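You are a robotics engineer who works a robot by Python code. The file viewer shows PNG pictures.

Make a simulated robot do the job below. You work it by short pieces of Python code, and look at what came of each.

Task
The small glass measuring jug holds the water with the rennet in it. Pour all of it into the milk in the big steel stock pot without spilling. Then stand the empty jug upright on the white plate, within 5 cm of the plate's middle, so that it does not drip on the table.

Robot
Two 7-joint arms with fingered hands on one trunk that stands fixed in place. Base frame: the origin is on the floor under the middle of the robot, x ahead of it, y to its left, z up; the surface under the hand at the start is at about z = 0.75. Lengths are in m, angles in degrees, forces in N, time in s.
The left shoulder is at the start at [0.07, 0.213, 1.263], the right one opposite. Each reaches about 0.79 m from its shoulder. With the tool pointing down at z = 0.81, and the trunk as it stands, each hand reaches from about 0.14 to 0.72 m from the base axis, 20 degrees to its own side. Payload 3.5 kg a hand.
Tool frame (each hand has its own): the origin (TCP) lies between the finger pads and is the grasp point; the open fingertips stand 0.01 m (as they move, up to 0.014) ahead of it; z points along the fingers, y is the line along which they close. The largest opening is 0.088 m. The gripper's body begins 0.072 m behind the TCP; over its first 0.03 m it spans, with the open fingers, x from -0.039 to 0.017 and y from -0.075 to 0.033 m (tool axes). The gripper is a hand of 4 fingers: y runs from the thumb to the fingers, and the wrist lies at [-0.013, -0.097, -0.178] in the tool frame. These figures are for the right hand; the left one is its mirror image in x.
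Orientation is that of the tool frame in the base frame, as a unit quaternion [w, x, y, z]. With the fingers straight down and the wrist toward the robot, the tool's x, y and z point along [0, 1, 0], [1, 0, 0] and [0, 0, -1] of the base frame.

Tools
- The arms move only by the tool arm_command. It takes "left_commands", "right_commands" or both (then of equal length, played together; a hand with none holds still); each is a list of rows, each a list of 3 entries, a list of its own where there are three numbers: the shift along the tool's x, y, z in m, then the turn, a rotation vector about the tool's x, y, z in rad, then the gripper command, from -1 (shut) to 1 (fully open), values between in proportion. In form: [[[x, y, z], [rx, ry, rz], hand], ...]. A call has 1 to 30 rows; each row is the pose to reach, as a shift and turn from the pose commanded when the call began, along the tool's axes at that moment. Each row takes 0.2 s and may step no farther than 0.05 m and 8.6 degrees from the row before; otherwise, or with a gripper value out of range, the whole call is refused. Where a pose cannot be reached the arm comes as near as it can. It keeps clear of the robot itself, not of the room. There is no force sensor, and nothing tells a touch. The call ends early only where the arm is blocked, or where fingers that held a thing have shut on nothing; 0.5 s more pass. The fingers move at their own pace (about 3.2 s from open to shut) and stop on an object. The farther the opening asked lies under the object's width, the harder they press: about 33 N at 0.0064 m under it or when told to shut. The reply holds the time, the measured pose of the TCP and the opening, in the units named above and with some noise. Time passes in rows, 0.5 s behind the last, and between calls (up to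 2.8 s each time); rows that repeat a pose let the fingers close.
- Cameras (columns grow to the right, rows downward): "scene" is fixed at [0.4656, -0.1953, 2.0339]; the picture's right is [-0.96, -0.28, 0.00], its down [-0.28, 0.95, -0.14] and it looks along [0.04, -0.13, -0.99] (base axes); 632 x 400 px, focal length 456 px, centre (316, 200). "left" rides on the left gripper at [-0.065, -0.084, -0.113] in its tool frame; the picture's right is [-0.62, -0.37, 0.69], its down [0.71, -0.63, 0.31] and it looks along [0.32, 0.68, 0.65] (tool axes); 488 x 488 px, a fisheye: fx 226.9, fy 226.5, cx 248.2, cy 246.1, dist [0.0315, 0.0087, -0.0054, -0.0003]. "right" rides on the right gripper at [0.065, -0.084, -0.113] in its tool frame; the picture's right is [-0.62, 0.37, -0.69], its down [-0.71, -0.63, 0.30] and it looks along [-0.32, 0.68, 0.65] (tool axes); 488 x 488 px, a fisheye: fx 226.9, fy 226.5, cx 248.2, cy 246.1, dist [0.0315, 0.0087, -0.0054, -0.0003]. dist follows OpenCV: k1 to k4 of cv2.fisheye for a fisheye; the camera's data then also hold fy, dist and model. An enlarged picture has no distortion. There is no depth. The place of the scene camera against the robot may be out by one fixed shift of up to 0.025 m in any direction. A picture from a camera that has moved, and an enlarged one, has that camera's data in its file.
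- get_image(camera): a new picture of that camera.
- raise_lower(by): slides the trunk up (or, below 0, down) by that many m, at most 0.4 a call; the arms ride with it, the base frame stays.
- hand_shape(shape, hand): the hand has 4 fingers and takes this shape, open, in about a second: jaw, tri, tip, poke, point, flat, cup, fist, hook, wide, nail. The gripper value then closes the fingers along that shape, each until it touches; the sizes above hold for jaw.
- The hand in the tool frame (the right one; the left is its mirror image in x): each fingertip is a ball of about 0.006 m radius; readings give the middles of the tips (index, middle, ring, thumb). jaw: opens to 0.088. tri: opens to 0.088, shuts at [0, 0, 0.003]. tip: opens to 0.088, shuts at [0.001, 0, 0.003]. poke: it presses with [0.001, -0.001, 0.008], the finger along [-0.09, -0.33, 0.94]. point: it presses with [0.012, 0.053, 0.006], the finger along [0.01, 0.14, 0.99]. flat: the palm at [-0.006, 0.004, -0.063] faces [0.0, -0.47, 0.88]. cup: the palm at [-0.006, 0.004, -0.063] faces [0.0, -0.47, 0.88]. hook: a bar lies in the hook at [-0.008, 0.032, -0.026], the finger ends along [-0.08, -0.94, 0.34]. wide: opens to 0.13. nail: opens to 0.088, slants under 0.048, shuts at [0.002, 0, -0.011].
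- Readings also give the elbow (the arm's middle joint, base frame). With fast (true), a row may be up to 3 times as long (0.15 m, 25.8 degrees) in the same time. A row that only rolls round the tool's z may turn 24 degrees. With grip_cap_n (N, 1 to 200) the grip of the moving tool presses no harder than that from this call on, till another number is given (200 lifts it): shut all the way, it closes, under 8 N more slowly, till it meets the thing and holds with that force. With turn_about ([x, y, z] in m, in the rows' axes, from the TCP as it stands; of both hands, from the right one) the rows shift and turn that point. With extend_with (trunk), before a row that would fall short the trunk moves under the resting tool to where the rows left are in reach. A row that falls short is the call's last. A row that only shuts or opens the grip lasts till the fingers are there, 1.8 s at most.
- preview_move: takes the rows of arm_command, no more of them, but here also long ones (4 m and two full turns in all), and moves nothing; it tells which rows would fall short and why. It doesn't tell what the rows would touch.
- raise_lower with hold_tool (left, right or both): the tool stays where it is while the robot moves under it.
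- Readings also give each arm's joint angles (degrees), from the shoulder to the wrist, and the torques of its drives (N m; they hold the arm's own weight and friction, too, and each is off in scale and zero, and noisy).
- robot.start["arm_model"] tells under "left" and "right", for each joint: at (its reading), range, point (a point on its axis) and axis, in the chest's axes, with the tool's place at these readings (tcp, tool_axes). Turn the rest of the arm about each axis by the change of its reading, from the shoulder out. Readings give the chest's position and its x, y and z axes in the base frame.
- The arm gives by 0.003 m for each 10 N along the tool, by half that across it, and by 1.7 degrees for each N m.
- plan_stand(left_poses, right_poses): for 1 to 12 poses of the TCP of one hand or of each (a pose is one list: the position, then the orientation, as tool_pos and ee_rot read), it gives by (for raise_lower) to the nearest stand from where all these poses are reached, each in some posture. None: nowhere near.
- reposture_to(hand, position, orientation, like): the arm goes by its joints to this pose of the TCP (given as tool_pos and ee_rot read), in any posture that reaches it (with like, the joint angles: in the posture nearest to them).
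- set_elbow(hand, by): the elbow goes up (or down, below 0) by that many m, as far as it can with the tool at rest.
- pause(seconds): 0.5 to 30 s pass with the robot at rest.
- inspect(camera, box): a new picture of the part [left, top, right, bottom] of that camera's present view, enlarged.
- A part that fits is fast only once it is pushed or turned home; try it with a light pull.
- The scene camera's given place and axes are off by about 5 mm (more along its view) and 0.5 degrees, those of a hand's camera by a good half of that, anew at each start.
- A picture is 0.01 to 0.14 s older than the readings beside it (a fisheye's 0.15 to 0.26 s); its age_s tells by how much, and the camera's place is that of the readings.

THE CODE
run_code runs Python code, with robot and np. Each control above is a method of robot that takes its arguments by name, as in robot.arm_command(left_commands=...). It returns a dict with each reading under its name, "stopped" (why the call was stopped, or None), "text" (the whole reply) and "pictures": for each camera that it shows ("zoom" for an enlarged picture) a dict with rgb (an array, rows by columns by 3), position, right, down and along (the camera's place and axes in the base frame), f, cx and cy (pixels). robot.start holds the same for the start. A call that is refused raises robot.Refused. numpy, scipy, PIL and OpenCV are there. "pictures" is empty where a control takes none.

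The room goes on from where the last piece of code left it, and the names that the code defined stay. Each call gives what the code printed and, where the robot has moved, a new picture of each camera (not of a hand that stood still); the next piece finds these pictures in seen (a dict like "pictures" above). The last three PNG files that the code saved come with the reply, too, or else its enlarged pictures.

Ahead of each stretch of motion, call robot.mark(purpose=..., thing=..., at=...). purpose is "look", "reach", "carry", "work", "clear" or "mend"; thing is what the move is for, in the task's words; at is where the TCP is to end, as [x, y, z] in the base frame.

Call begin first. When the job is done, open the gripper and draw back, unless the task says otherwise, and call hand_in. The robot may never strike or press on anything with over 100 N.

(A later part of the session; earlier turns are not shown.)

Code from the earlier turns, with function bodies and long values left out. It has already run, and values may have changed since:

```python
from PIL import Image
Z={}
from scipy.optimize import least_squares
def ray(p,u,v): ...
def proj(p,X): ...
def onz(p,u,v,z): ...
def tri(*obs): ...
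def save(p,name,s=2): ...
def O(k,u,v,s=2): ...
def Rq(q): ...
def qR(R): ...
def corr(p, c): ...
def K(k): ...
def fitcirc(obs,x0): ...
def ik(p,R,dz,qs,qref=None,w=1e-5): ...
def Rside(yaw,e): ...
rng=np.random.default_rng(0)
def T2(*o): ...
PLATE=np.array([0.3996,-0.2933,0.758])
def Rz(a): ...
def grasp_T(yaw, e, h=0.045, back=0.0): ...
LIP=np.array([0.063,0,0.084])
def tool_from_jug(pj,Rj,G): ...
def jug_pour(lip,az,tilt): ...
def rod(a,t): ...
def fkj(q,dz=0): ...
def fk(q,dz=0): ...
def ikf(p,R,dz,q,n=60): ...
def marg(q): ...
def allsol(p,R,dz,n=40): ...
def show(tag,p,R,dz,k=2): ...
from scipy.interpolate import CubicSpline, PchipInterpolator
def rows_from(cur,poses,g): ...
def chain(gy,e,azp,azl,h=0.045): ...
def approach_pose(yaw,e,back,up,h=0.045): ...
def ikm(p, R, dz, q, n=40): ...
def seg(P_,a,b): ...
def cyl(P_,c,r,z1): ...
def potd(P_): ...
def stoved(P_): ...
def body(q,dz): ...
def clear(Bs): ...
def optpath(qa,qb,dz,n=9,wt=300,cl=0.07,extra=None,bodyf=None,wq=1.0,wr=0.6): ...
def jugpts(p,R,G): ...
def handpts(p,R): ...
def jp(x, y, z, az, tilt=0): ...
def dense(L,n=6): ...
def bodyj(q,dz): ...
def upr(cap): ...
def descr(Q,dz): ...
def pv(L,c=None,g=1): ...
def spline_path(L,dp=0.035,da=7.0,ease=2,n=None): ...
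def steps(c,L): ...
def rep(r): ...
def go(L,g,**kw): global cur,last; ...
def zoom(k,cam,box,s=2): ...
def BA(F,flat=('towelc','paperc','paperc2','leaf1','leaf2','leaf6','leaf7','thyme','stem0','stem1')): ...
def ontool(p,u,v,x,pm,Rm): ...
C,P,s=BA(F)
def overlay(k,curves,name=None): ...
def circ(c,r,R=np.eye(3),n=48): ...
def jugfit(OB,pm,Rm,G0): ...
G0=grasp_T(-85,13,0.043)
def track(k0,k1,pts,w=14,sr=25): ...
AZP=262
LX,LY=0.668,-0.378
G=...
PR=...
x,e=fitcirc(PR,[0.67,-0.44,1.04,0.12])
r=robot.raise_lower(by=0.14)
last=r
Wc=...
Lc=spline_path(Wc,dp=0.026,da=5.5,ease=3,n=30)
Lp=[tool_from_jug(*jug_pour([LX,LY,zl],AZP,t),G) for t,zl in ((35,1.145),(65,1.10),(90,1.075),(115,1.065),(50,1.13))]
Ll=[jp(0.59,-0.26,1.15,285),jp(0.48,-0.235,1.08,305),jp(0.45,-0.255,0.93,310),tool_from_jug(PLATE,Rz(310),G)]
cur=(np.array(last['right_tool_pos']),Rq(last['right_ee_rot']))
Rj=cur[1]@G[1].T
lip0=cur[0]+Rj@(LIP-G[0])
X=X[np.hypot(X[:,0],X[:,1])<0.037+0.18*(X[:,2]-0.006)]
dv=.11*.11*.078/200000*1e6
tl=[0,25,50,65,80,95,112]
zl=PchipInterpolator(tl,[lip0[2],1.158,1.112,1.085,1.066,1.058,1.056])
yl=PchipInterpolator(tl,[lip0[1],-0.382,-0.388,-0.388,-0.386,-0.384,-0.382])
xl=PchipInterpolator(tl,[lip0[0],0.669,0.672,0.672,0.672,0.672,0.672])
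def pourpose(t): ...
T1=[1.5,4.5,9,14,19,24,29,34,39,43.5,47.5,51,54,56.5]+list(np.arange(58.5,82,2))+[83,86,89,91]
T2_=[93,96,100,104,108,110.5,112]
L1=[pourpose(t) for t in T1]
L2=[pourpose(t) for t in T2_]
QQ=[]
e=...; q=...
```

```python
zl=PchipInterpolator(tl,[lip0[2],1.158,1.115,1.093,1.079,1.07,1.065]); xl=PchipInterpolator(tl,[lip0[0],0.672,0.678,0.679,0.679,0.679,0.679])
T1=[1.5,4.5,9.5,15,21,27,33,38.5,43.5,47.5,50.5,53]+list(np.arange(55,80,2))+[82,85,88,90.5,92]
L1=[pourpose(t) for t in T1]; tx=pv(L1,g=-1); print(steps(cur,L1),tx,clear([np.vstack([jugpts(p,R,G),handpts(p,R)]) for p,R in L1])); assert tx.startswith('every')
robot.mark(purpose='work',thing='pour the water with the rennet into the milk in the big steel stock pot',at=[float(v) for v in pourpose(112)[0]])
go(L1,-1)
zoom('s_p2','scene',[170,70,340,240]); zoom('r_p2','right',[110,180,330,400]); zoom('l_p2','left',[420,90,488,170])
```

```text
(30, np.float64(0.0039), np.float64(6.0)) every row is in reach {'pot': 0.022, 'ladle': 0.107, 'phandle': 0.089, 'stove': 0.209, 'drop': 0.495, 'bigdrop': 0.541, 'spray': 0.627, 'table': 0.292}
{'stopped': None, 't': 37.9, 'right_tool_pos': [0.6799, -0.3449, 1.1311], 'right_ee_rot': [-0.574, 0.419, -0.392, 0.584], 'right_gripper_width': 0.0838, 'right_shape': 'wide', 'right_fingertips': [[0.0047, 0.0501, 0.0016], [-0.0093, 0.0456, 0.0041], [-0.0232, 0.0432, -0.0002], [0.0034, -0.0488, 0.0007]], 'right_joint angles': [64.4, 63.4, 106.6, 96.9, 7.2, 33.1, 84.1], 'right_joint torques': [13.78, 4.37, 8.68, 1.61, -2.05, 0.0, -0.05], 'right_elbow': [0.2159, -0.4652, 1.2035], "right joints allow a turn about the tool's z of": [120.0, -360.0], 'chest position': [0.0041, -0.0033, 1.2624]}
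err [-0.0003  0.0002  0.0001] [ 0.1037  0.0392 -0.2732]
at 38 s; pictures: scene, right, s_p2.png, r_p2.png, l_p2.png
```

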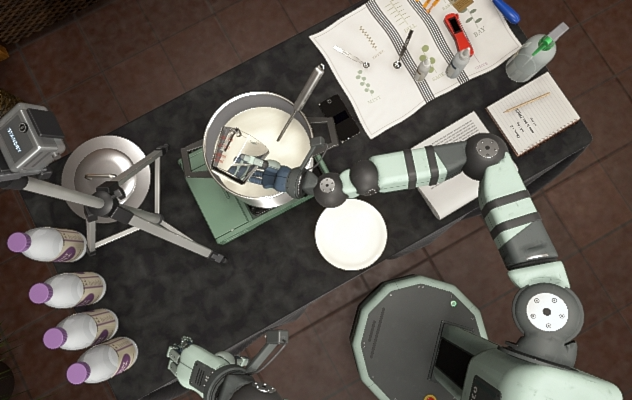

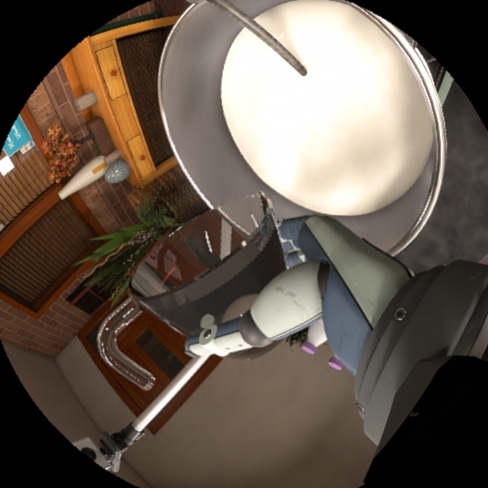

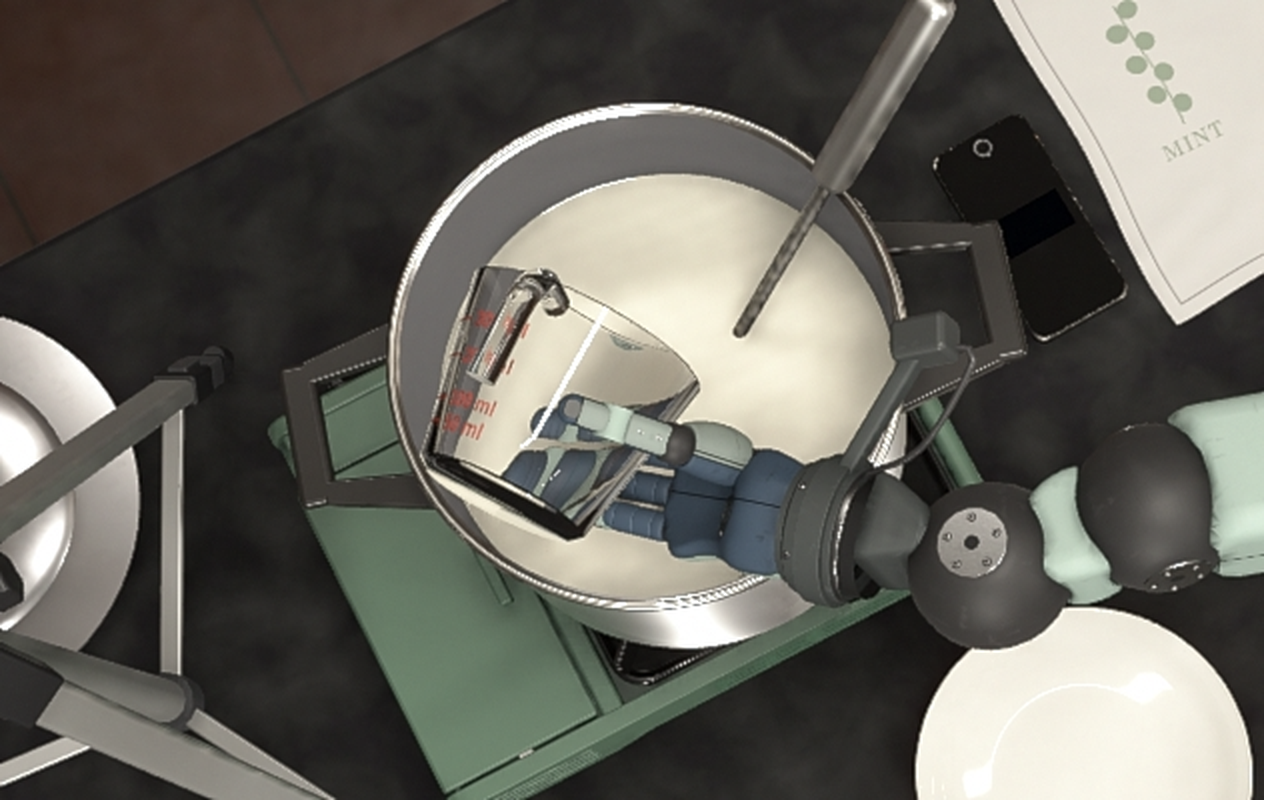

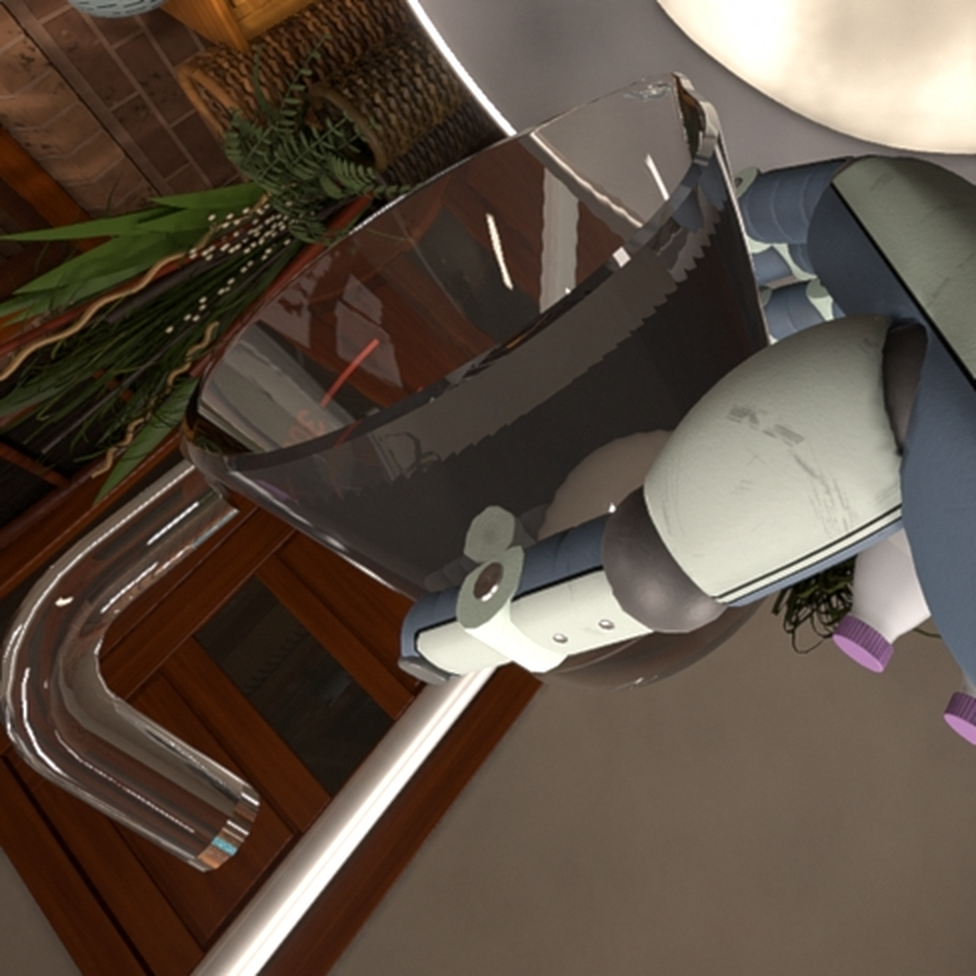

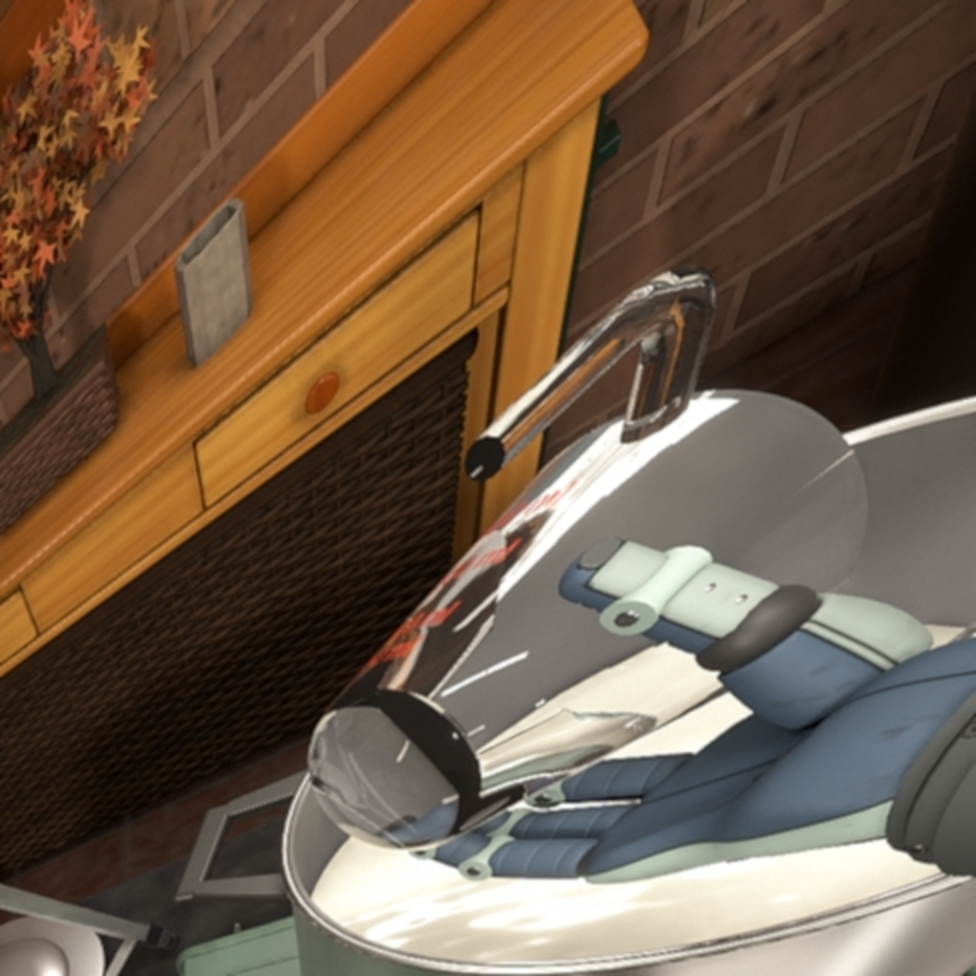

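```python
L2=[pourpose(t) for t in (93.5,96.5,100.5,104.5,108,110.5,112)]
go(L2,-1)
r=robot.pause(seconds=1.5); rep(r)
zoom('s_p3','scene',[200,110,290,200]); zoom('r_p3','right',[110,180,330,400]); zoom('l_p3','left',[420,90,488,170])
```

```text
{'stopped': None, 't': 39.8, 'right_tool_pos': [0.6764, -0.3647, 1.1335], 'right_ee_rot': [0.647, -0.302, 0.47, -0.52], 'right_gripper_width': 0.0838, 'right_shape': 'wide', 'right_fingertips': [[0.0047, 0.0501, 0.0016], [-0.0093, 0.0456, 0.0041], [-0.0232, 0.0432, -0.0002], [0.0039, -0.049, 0.0007]], 'right_joint angles': [60.8, 66.2, 109.1, 95.4, 2.2, 23.2, 99.7], 'right_joint torques': [13.52, 4.71, 8.87, 1.77, -2.06, -0.09, -0.07], 'right_elbow': [0.2006, -0.4709, 1.2016], "right joints allow a turn about the tool's z of": [100.0, -350.0], 'chest position': [0.0041, -0.0034, 1.2625]}
err [-0.0006  0.0006 -0.001 ] [-0.3091 -0.0197 -0.1794]
{'stopped': None, 't': 41.3, 'right_tool_pos': [0.6762, -0.3644, 1.1334], 'right_ee_rot': [0.646, -0.302, 0.471, -0.519], 'right_gripper_width': 0.0839, 'right_shape': 'wide', 'right_fingertips': [[0.0047, 0.0501, 0.0016], [-0.0093, 0.0456, 0.0041], [-0.0232, 0.0432, -0.0002], [0.0039, -0.049, 0.0007]], 'right_joint angles': [60.8, 66.3, 109.1, 95.5, 2.4, 23.2, 99.9], 'right_joint torques': [13.18, 4.41, 8.73, 1.56, -2.17, -0.14, -0.13], 'right_elbow': [0.2006, -0.4709, 1.2016], 'chest position': [0.004, -0.0034, 1.2625]}
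at 41 s; pictures: scene, right, s_p3.png, r_p3.png, l_p3.png
```

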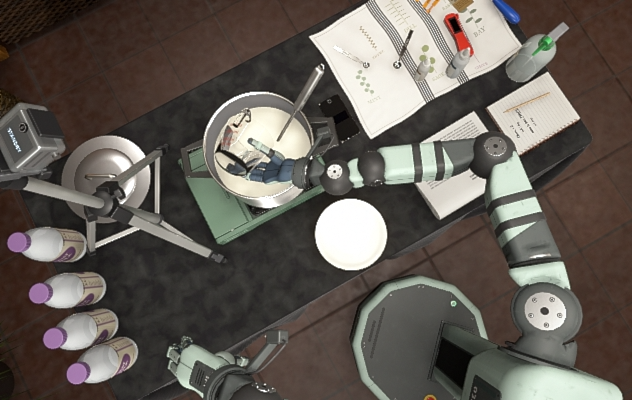

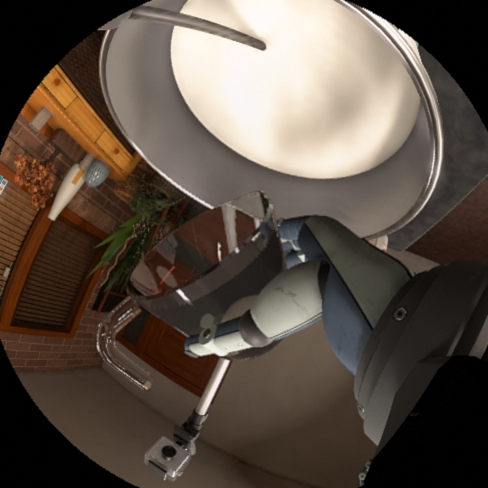

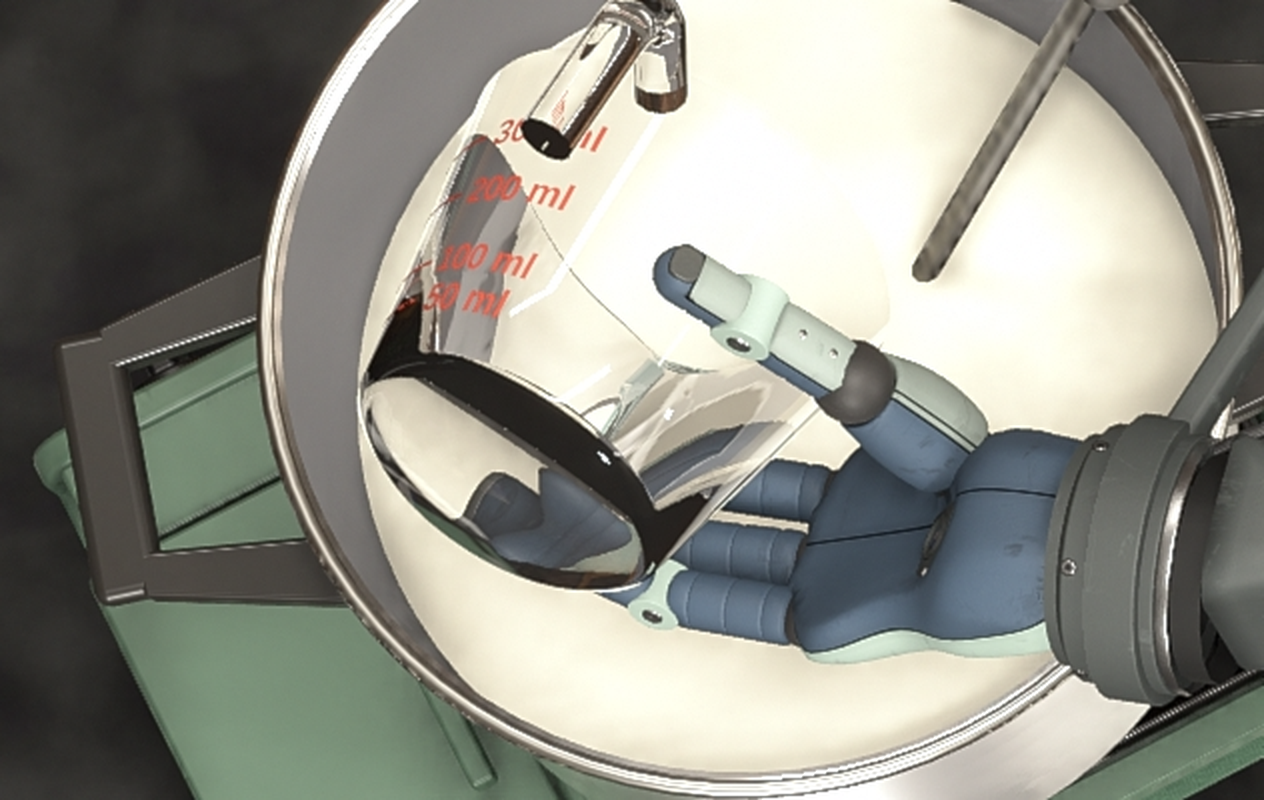

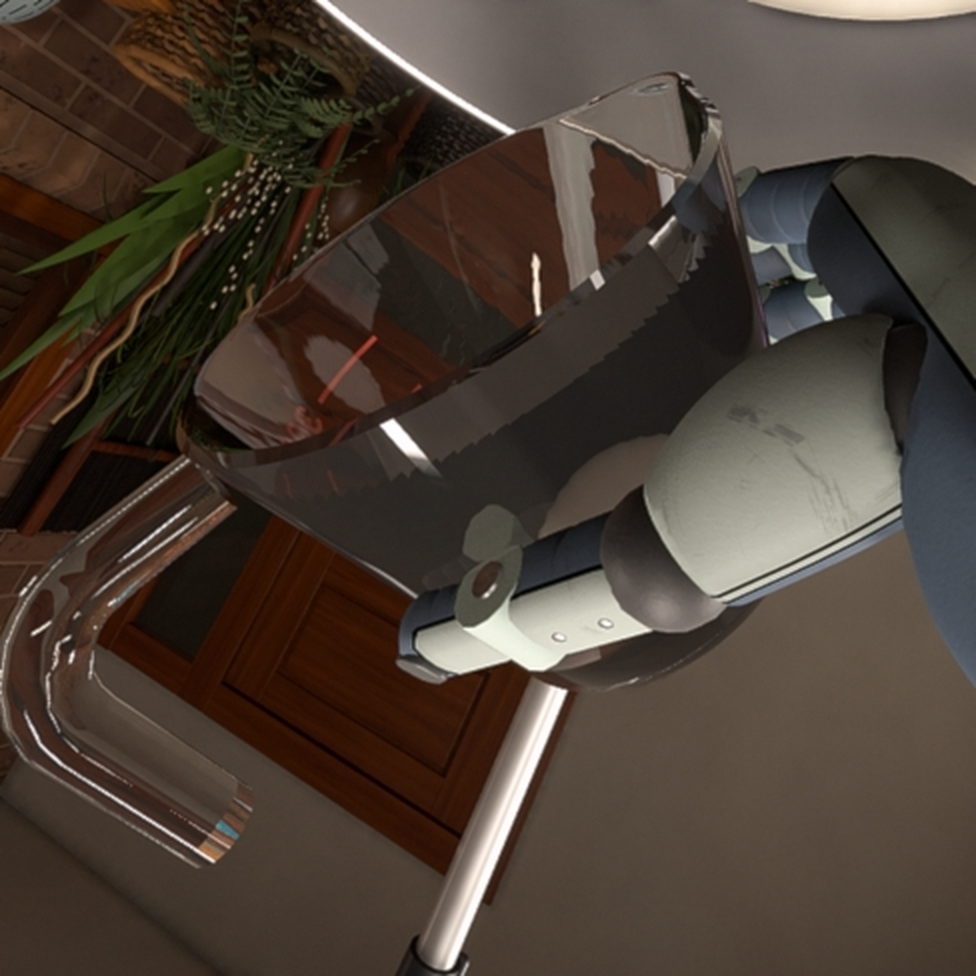

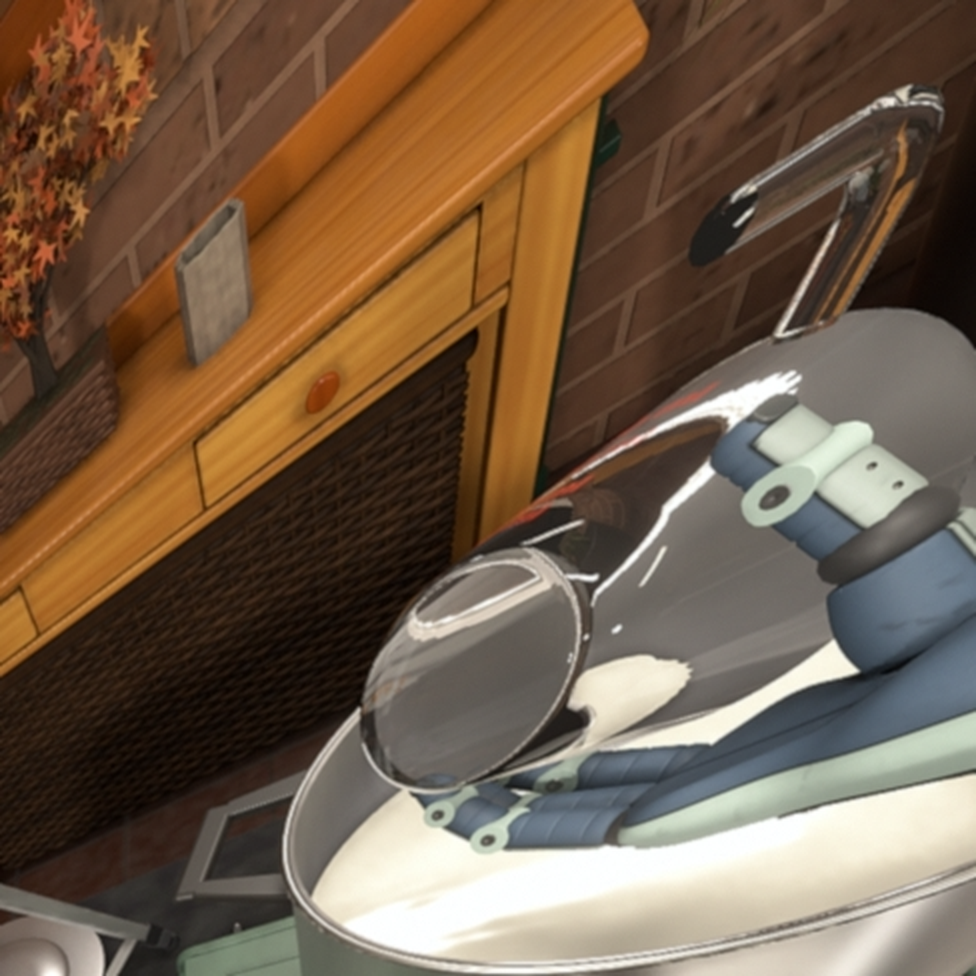

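```python
zoom('r_lipa','right',[235,175,285,225],1)
r=robot.pause(seconds=2)
zoom('r_lipb','right',[235,175,285,225],1)
Image.fromarray(np.hstack([Z['r_lipa']['rgb'],Z['r_lipb']['rgb']]).astype('uint8')).save('lips.png')
zoom('s_pl','scene',[305,190,395,280]); zoom('l_pl','left',[440,240,488,340])
x,e=fitcirc({'s_b':[(917,318),(1022,214),(1126,318),(1022,422),(948,245),(1096,392)],'r_tab':[(388,105),(493,32),(598,103),(493,181)],'l_st':[(745,974),(800,948),(870,933),(950,929)]},[0.38,-0.28,0.77,0.1]); print(x,e)
```

```text
[ 0.3978 -0.2935  0.7725  0.0993] 0.0019185333680988015
at 43 s; pictures: scene, lips.png, s_pl.png, l_pl.png
```

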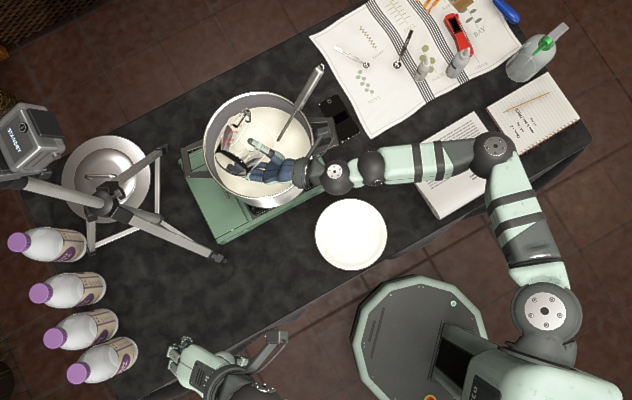

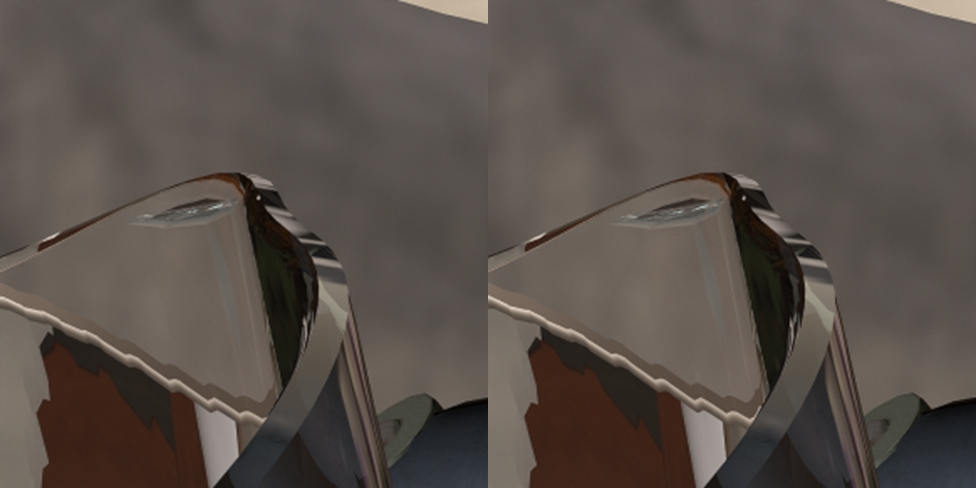

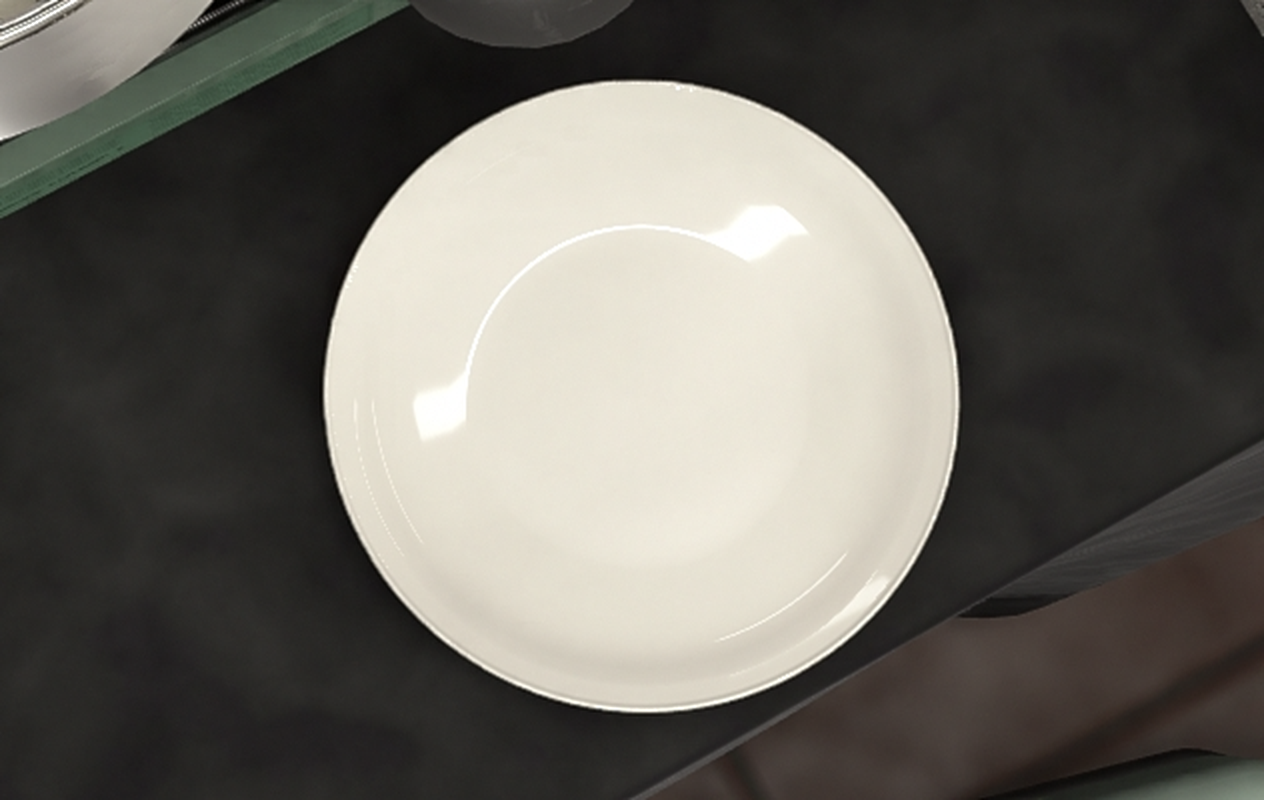

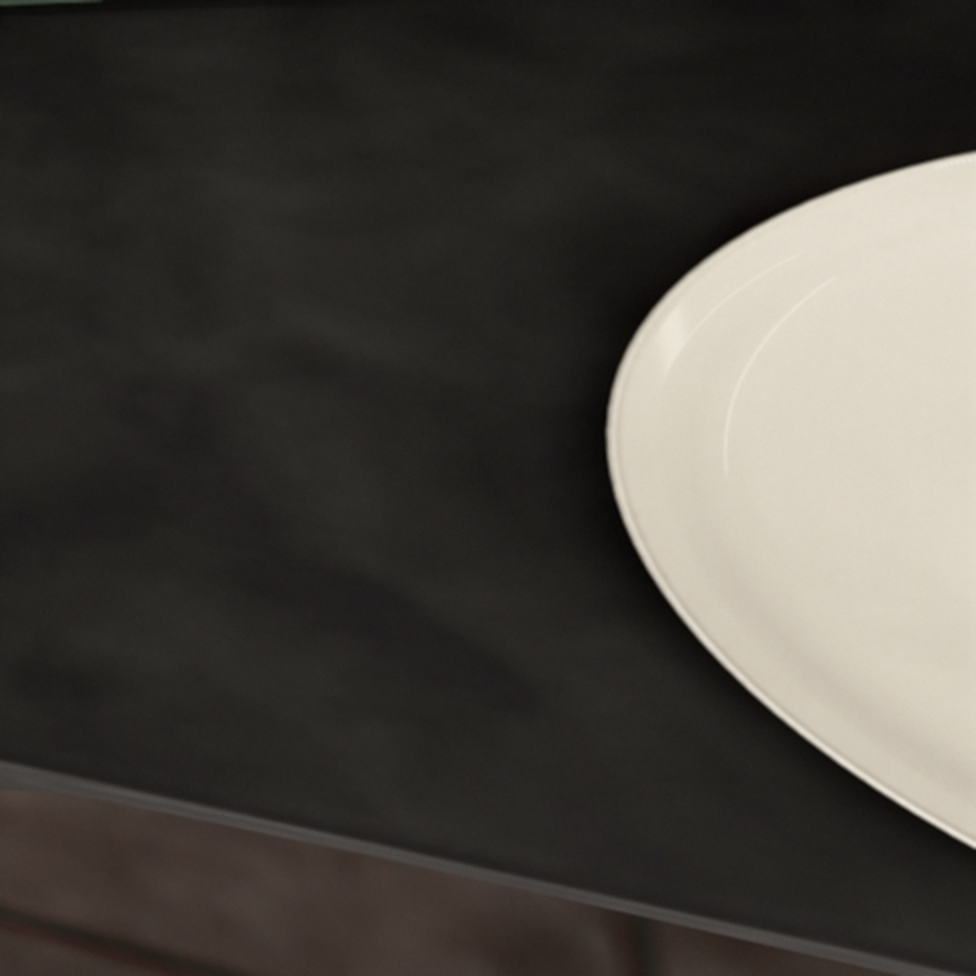

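```python
PLATE=np.array([0.3978,-0.2935,0.756]); AZL=310
Wl=[cur,pourpose(80),(pourpose(45)[0]+[-0.005,0.005,0.012],pourpose(45)[1]),jp(0.635,-0.285,1.157,270,12),jp(0.555,-0.25,1.145,290),jp(0.47,-0.24,1.06,306),jp(0.425,-0.27,0.93,AZL),tool_from_jug(PLATE+[0,0,0.045],Rz(AZL),G)]
Ll=spline_path(Wl,dp=0.04,da=8.0,ease=2,n=30); print(steps(cur,Ll),pv(Ll,g=-1),clear([np.vstack([jugpts(p,R,G),handpts(p,R)]) for p,R in dense([cur]+Ll,3)]))
print([clear([np.vstack([jugpts(p,R,G),handpts(p,R)])])['pot'] for p,R in Ll])
pe_,Re_=tool_from_jug(PLATE,Rz(AZL),G); dh=np.r_[Re_[:2,2],0]
print(pv(Ll[1::2]+[(pe_,Re_),(pe_-0.08*dh+[0,0,0.04],Re_),(pe_-0.11*dh+[0,0,0.12],Re_)],g=-1))
q=np.array(r['right_joint angles']);QQ=[]
for p,R in Ll+[(pe_,Re_)]:
    q,e=ikm(p,R,0,q,n=1); QQ.append(q)
print(np.array(QQ)[::3].round(0),clear([bodyj(q,0) for q in QQ]),fk(q)[2][3:6])
```

```text
(30, np.float64(0.0358), np.float64(7.2)) every row is in reach {'pot': 0.021, 'ladle': 0.08, 'phandle': 0.084, 'stove': 0.06, 'drop': 0.349, 'bigdrop': 0.369, 'spray': 0.422, 'table': 0.046}
[0.025, 0.023, 0.021, 0.022, 0.024, 0.024, 0.027, 0.033, 0.038, 0.041, 0.043, 0.046, 0.049, 0.051, 0.053, 0.053, 0.052, 0.054, 0.059, 0.046, 0.038, 0.046, 0.058, 0.064, 0.067, 0.071, 0.077, 0.082, 0.086, 0.088]
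every row is in reach
[[ 62.  65. 108.  94.   3.  23.  98.]
 [ 67.  63. 104.  95.   7.  32.  84.]
 [ 72.  60.  99.  97.  11.  44.  68.]
 [ 78.  58.  95.  99.  15.  54.  53.]
 [ 84.  58.  86. 105.  13.  63.  35.]
 [ 96.  64.  63. 115. -13.  63.   5.]
 [ 99.  75.  49. 127. -34.  43. -24.]
 [ 88.  80.  40. 127. -48.  19. -35.]
 [ 67.  71.  38. 110. -67.   5. -33.]
 [ 42.  59.  47.  82. -80.   1. -22.]
 [ 21.  44.  63.  47. -81.  -4.  -6.]] {'pot': 0.021, 'ladle': 0.084, 'phandle': 0.085, 'stove': 0.06, 'drop': 0.339, 'bigdrop': 0.339, 'spray': 0.365, 'table': 0.001} [[ 0.1415 -0.4     1.0452]
 [ 0.1572 -0.4287  0.824 ]
 [ 0.225  -0.4053  0.8151]]
at 43 s; pictures: scene
```

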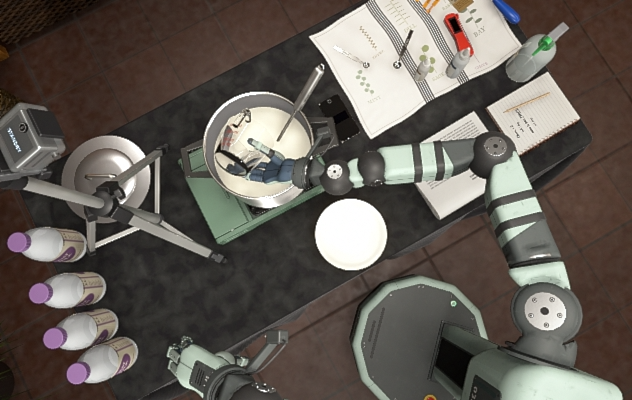

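```python
robot.mark(purpose='carry',thing='empty jug to the white plate',at=[float(v) for v in pe_])
go(Ll,-1)
zoom('s_q1','scene',[305,190,395,280]); zoom('r_q1','right',[110,180,330,400]); zoom('l_q1','left',[440,220,488,340])
```

```text
{'stopped': None, 't': 49.8, 'right_tool_pos': [0.3983, -0.2999, 0.8441], 'right_ee_rot': [-0.315, 0.659, 0.386, 0.564], 'right_gripper_width': 0.0837, 'right_shape': 'wide', 'right_fingertips': [[0.0047, 0.0501, 0.0016], [-0.0093, 0.0456, 0.0041], [-0.0241, 0.0427, 0.0005], [0.0034, -0.0489, 0.0009]], 'right_joint angles': [27.4, 56.2, 62.6, 72.3, -77.8, -4.9, -19.6], 'right_joint torques': [6.26, 8.17, 2.34, 0.4, -2.2, -0.23, 0.18], 'right_elbow': [0.1419, -0.443, 1.0944], "right joints allow a turn about the tool's z of": [190.0, -30.0], 'chest position': [0.0034, -0.0016, 1.2645]}
err [ 0.0007 -0.0001  0.0002] [ 0.1798 -0.2325 -0.3906]
at 50 s; pictures: scene, right, s_q1.png, r_q1.png, l_q1.png
```

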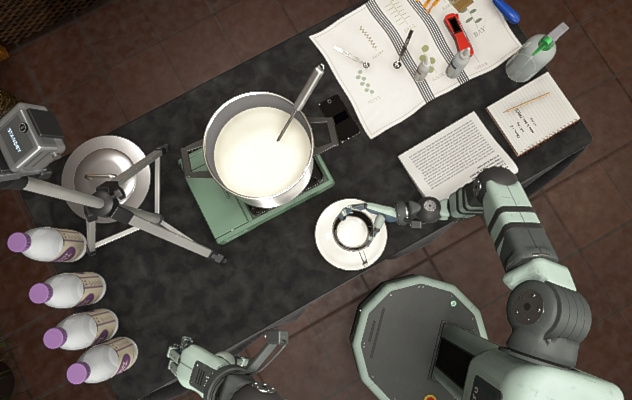

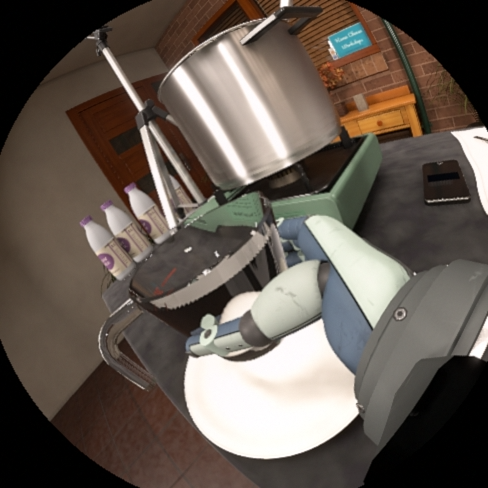

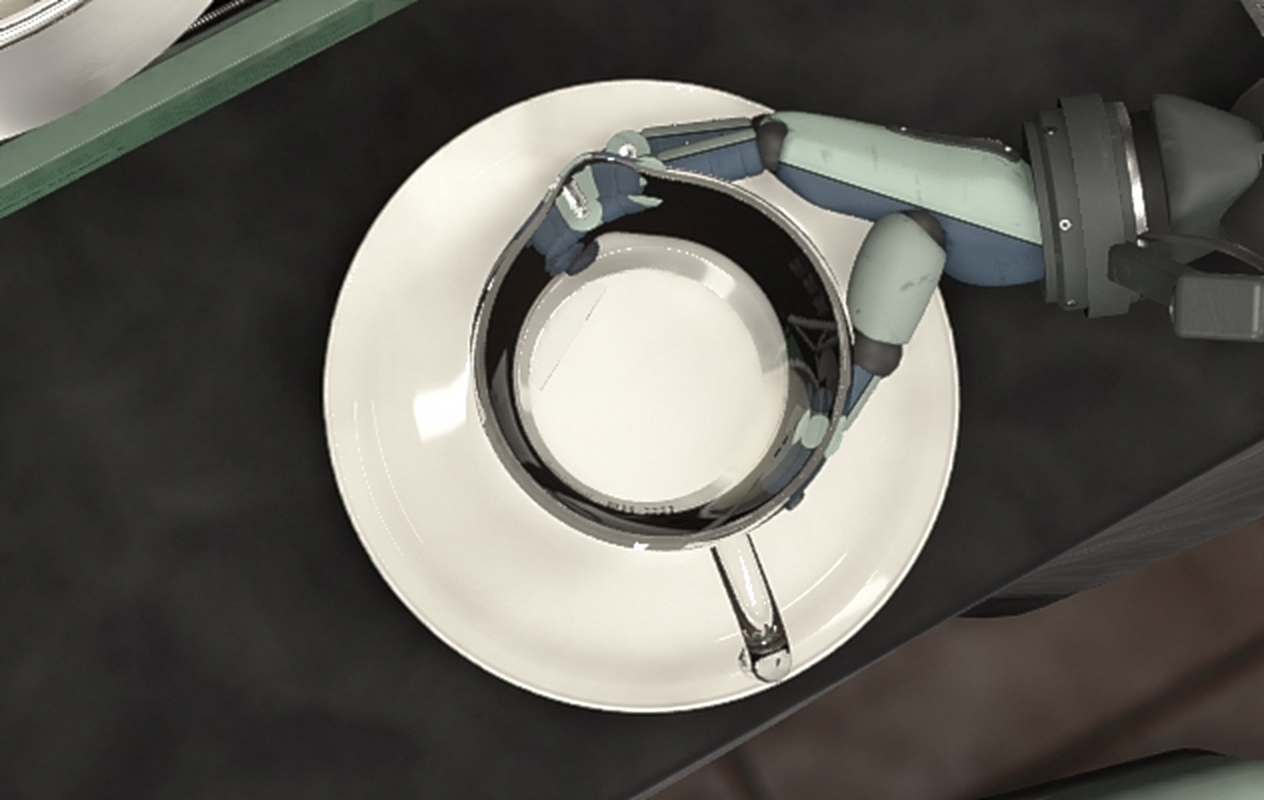

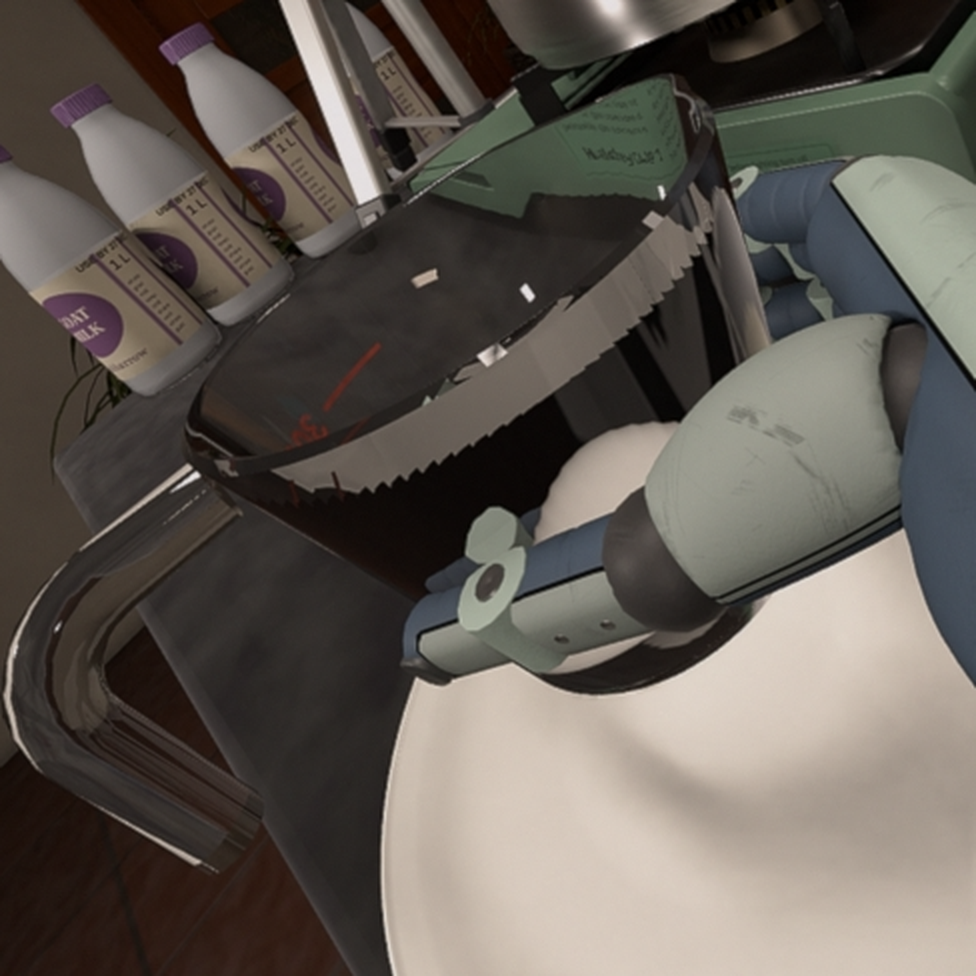

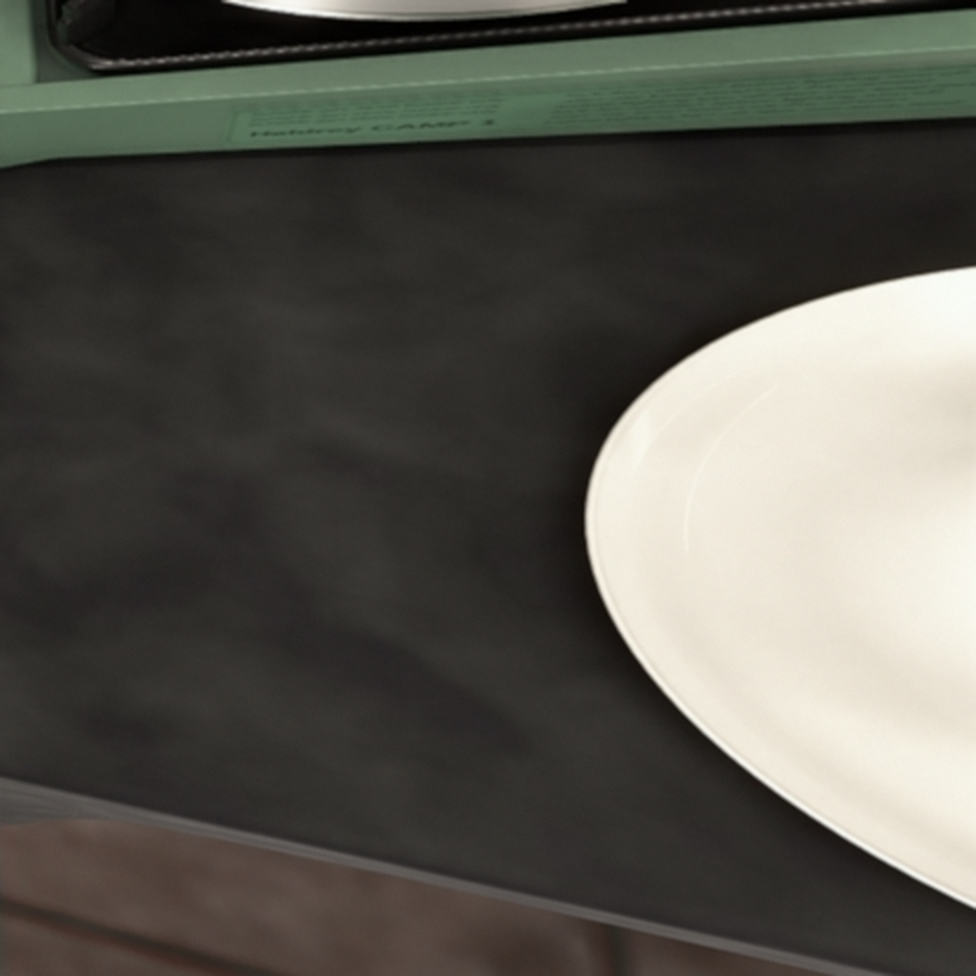

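```python
pm3,Rm3=np.array(last['right_tool_pos']),Rq(last['right_ee_rot'])
Gq=jugfit({'s_q1':dict(spout=(588,157),hend=(760,662)),'r_q1':dict(l300a=(379,345),l300b=(326,410),hend=(238,832),spout=(676,76))},pm3,Rm3,G)
zoom('r_q2','right',[175,290,375,470])
print(fitcirc({'s_pl':[(324,400),(641,79),(960,400),(641,713),(417,171),(866,621)],'r_q1':[(408,700),(386,790),(381,870),(391,970)]},[0.4,-0.29,0.77,0.1]))
for z in (0.752,0.756,0.76):
    Xs=np.array([onz(K('s_pl'),u/2,v/2,z) for u,v in [(467,400),(480,328),(520,270),(580,234),(640,225),(700,237),(750,262),(640,570),(812,400)]])
    s=least_squares(lambda x:np.hypot(Xs[:,0]-x[0],Xs[:,1]-x[1])-x[2],[0.4,-0.29,0.05]); print(z,s.x)
Rj=Rm3@Gq[1].T; pj=pm3-Rj@Gq[0]
cv=[circ(pj+Rj@[0,0,0.084],0.0543,Rj),circ(pj+Rj@[0,0,0.002],0.0395,Rj)]
overlay('s_q1',cv);overlay('r_q1',cv)
```

```text
jug base [ 0.4    -0.2917  0.803 ] up [ 0.0052 -0.0337  0.9994] tilt 2.0 rms 0.0012 | tcp in jug [ 0.0044 -0.0055  0.0413] turn in tool [-2.9  1.1  1.9]
(array([ 0.3984, -0.2939,  0.7712,  0.0994]), np.float64(0.0009666083726409813))
0.752 [ 0.3976 -0.294   0.0551]
0.756 [ 0.3978 -0.2937  0.0549]
0.76 [ 0.398  -0.2934  0.0547]
at 50 s; pictures: r_q2.png, s_q1_o.png, r_q1_o.png
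```

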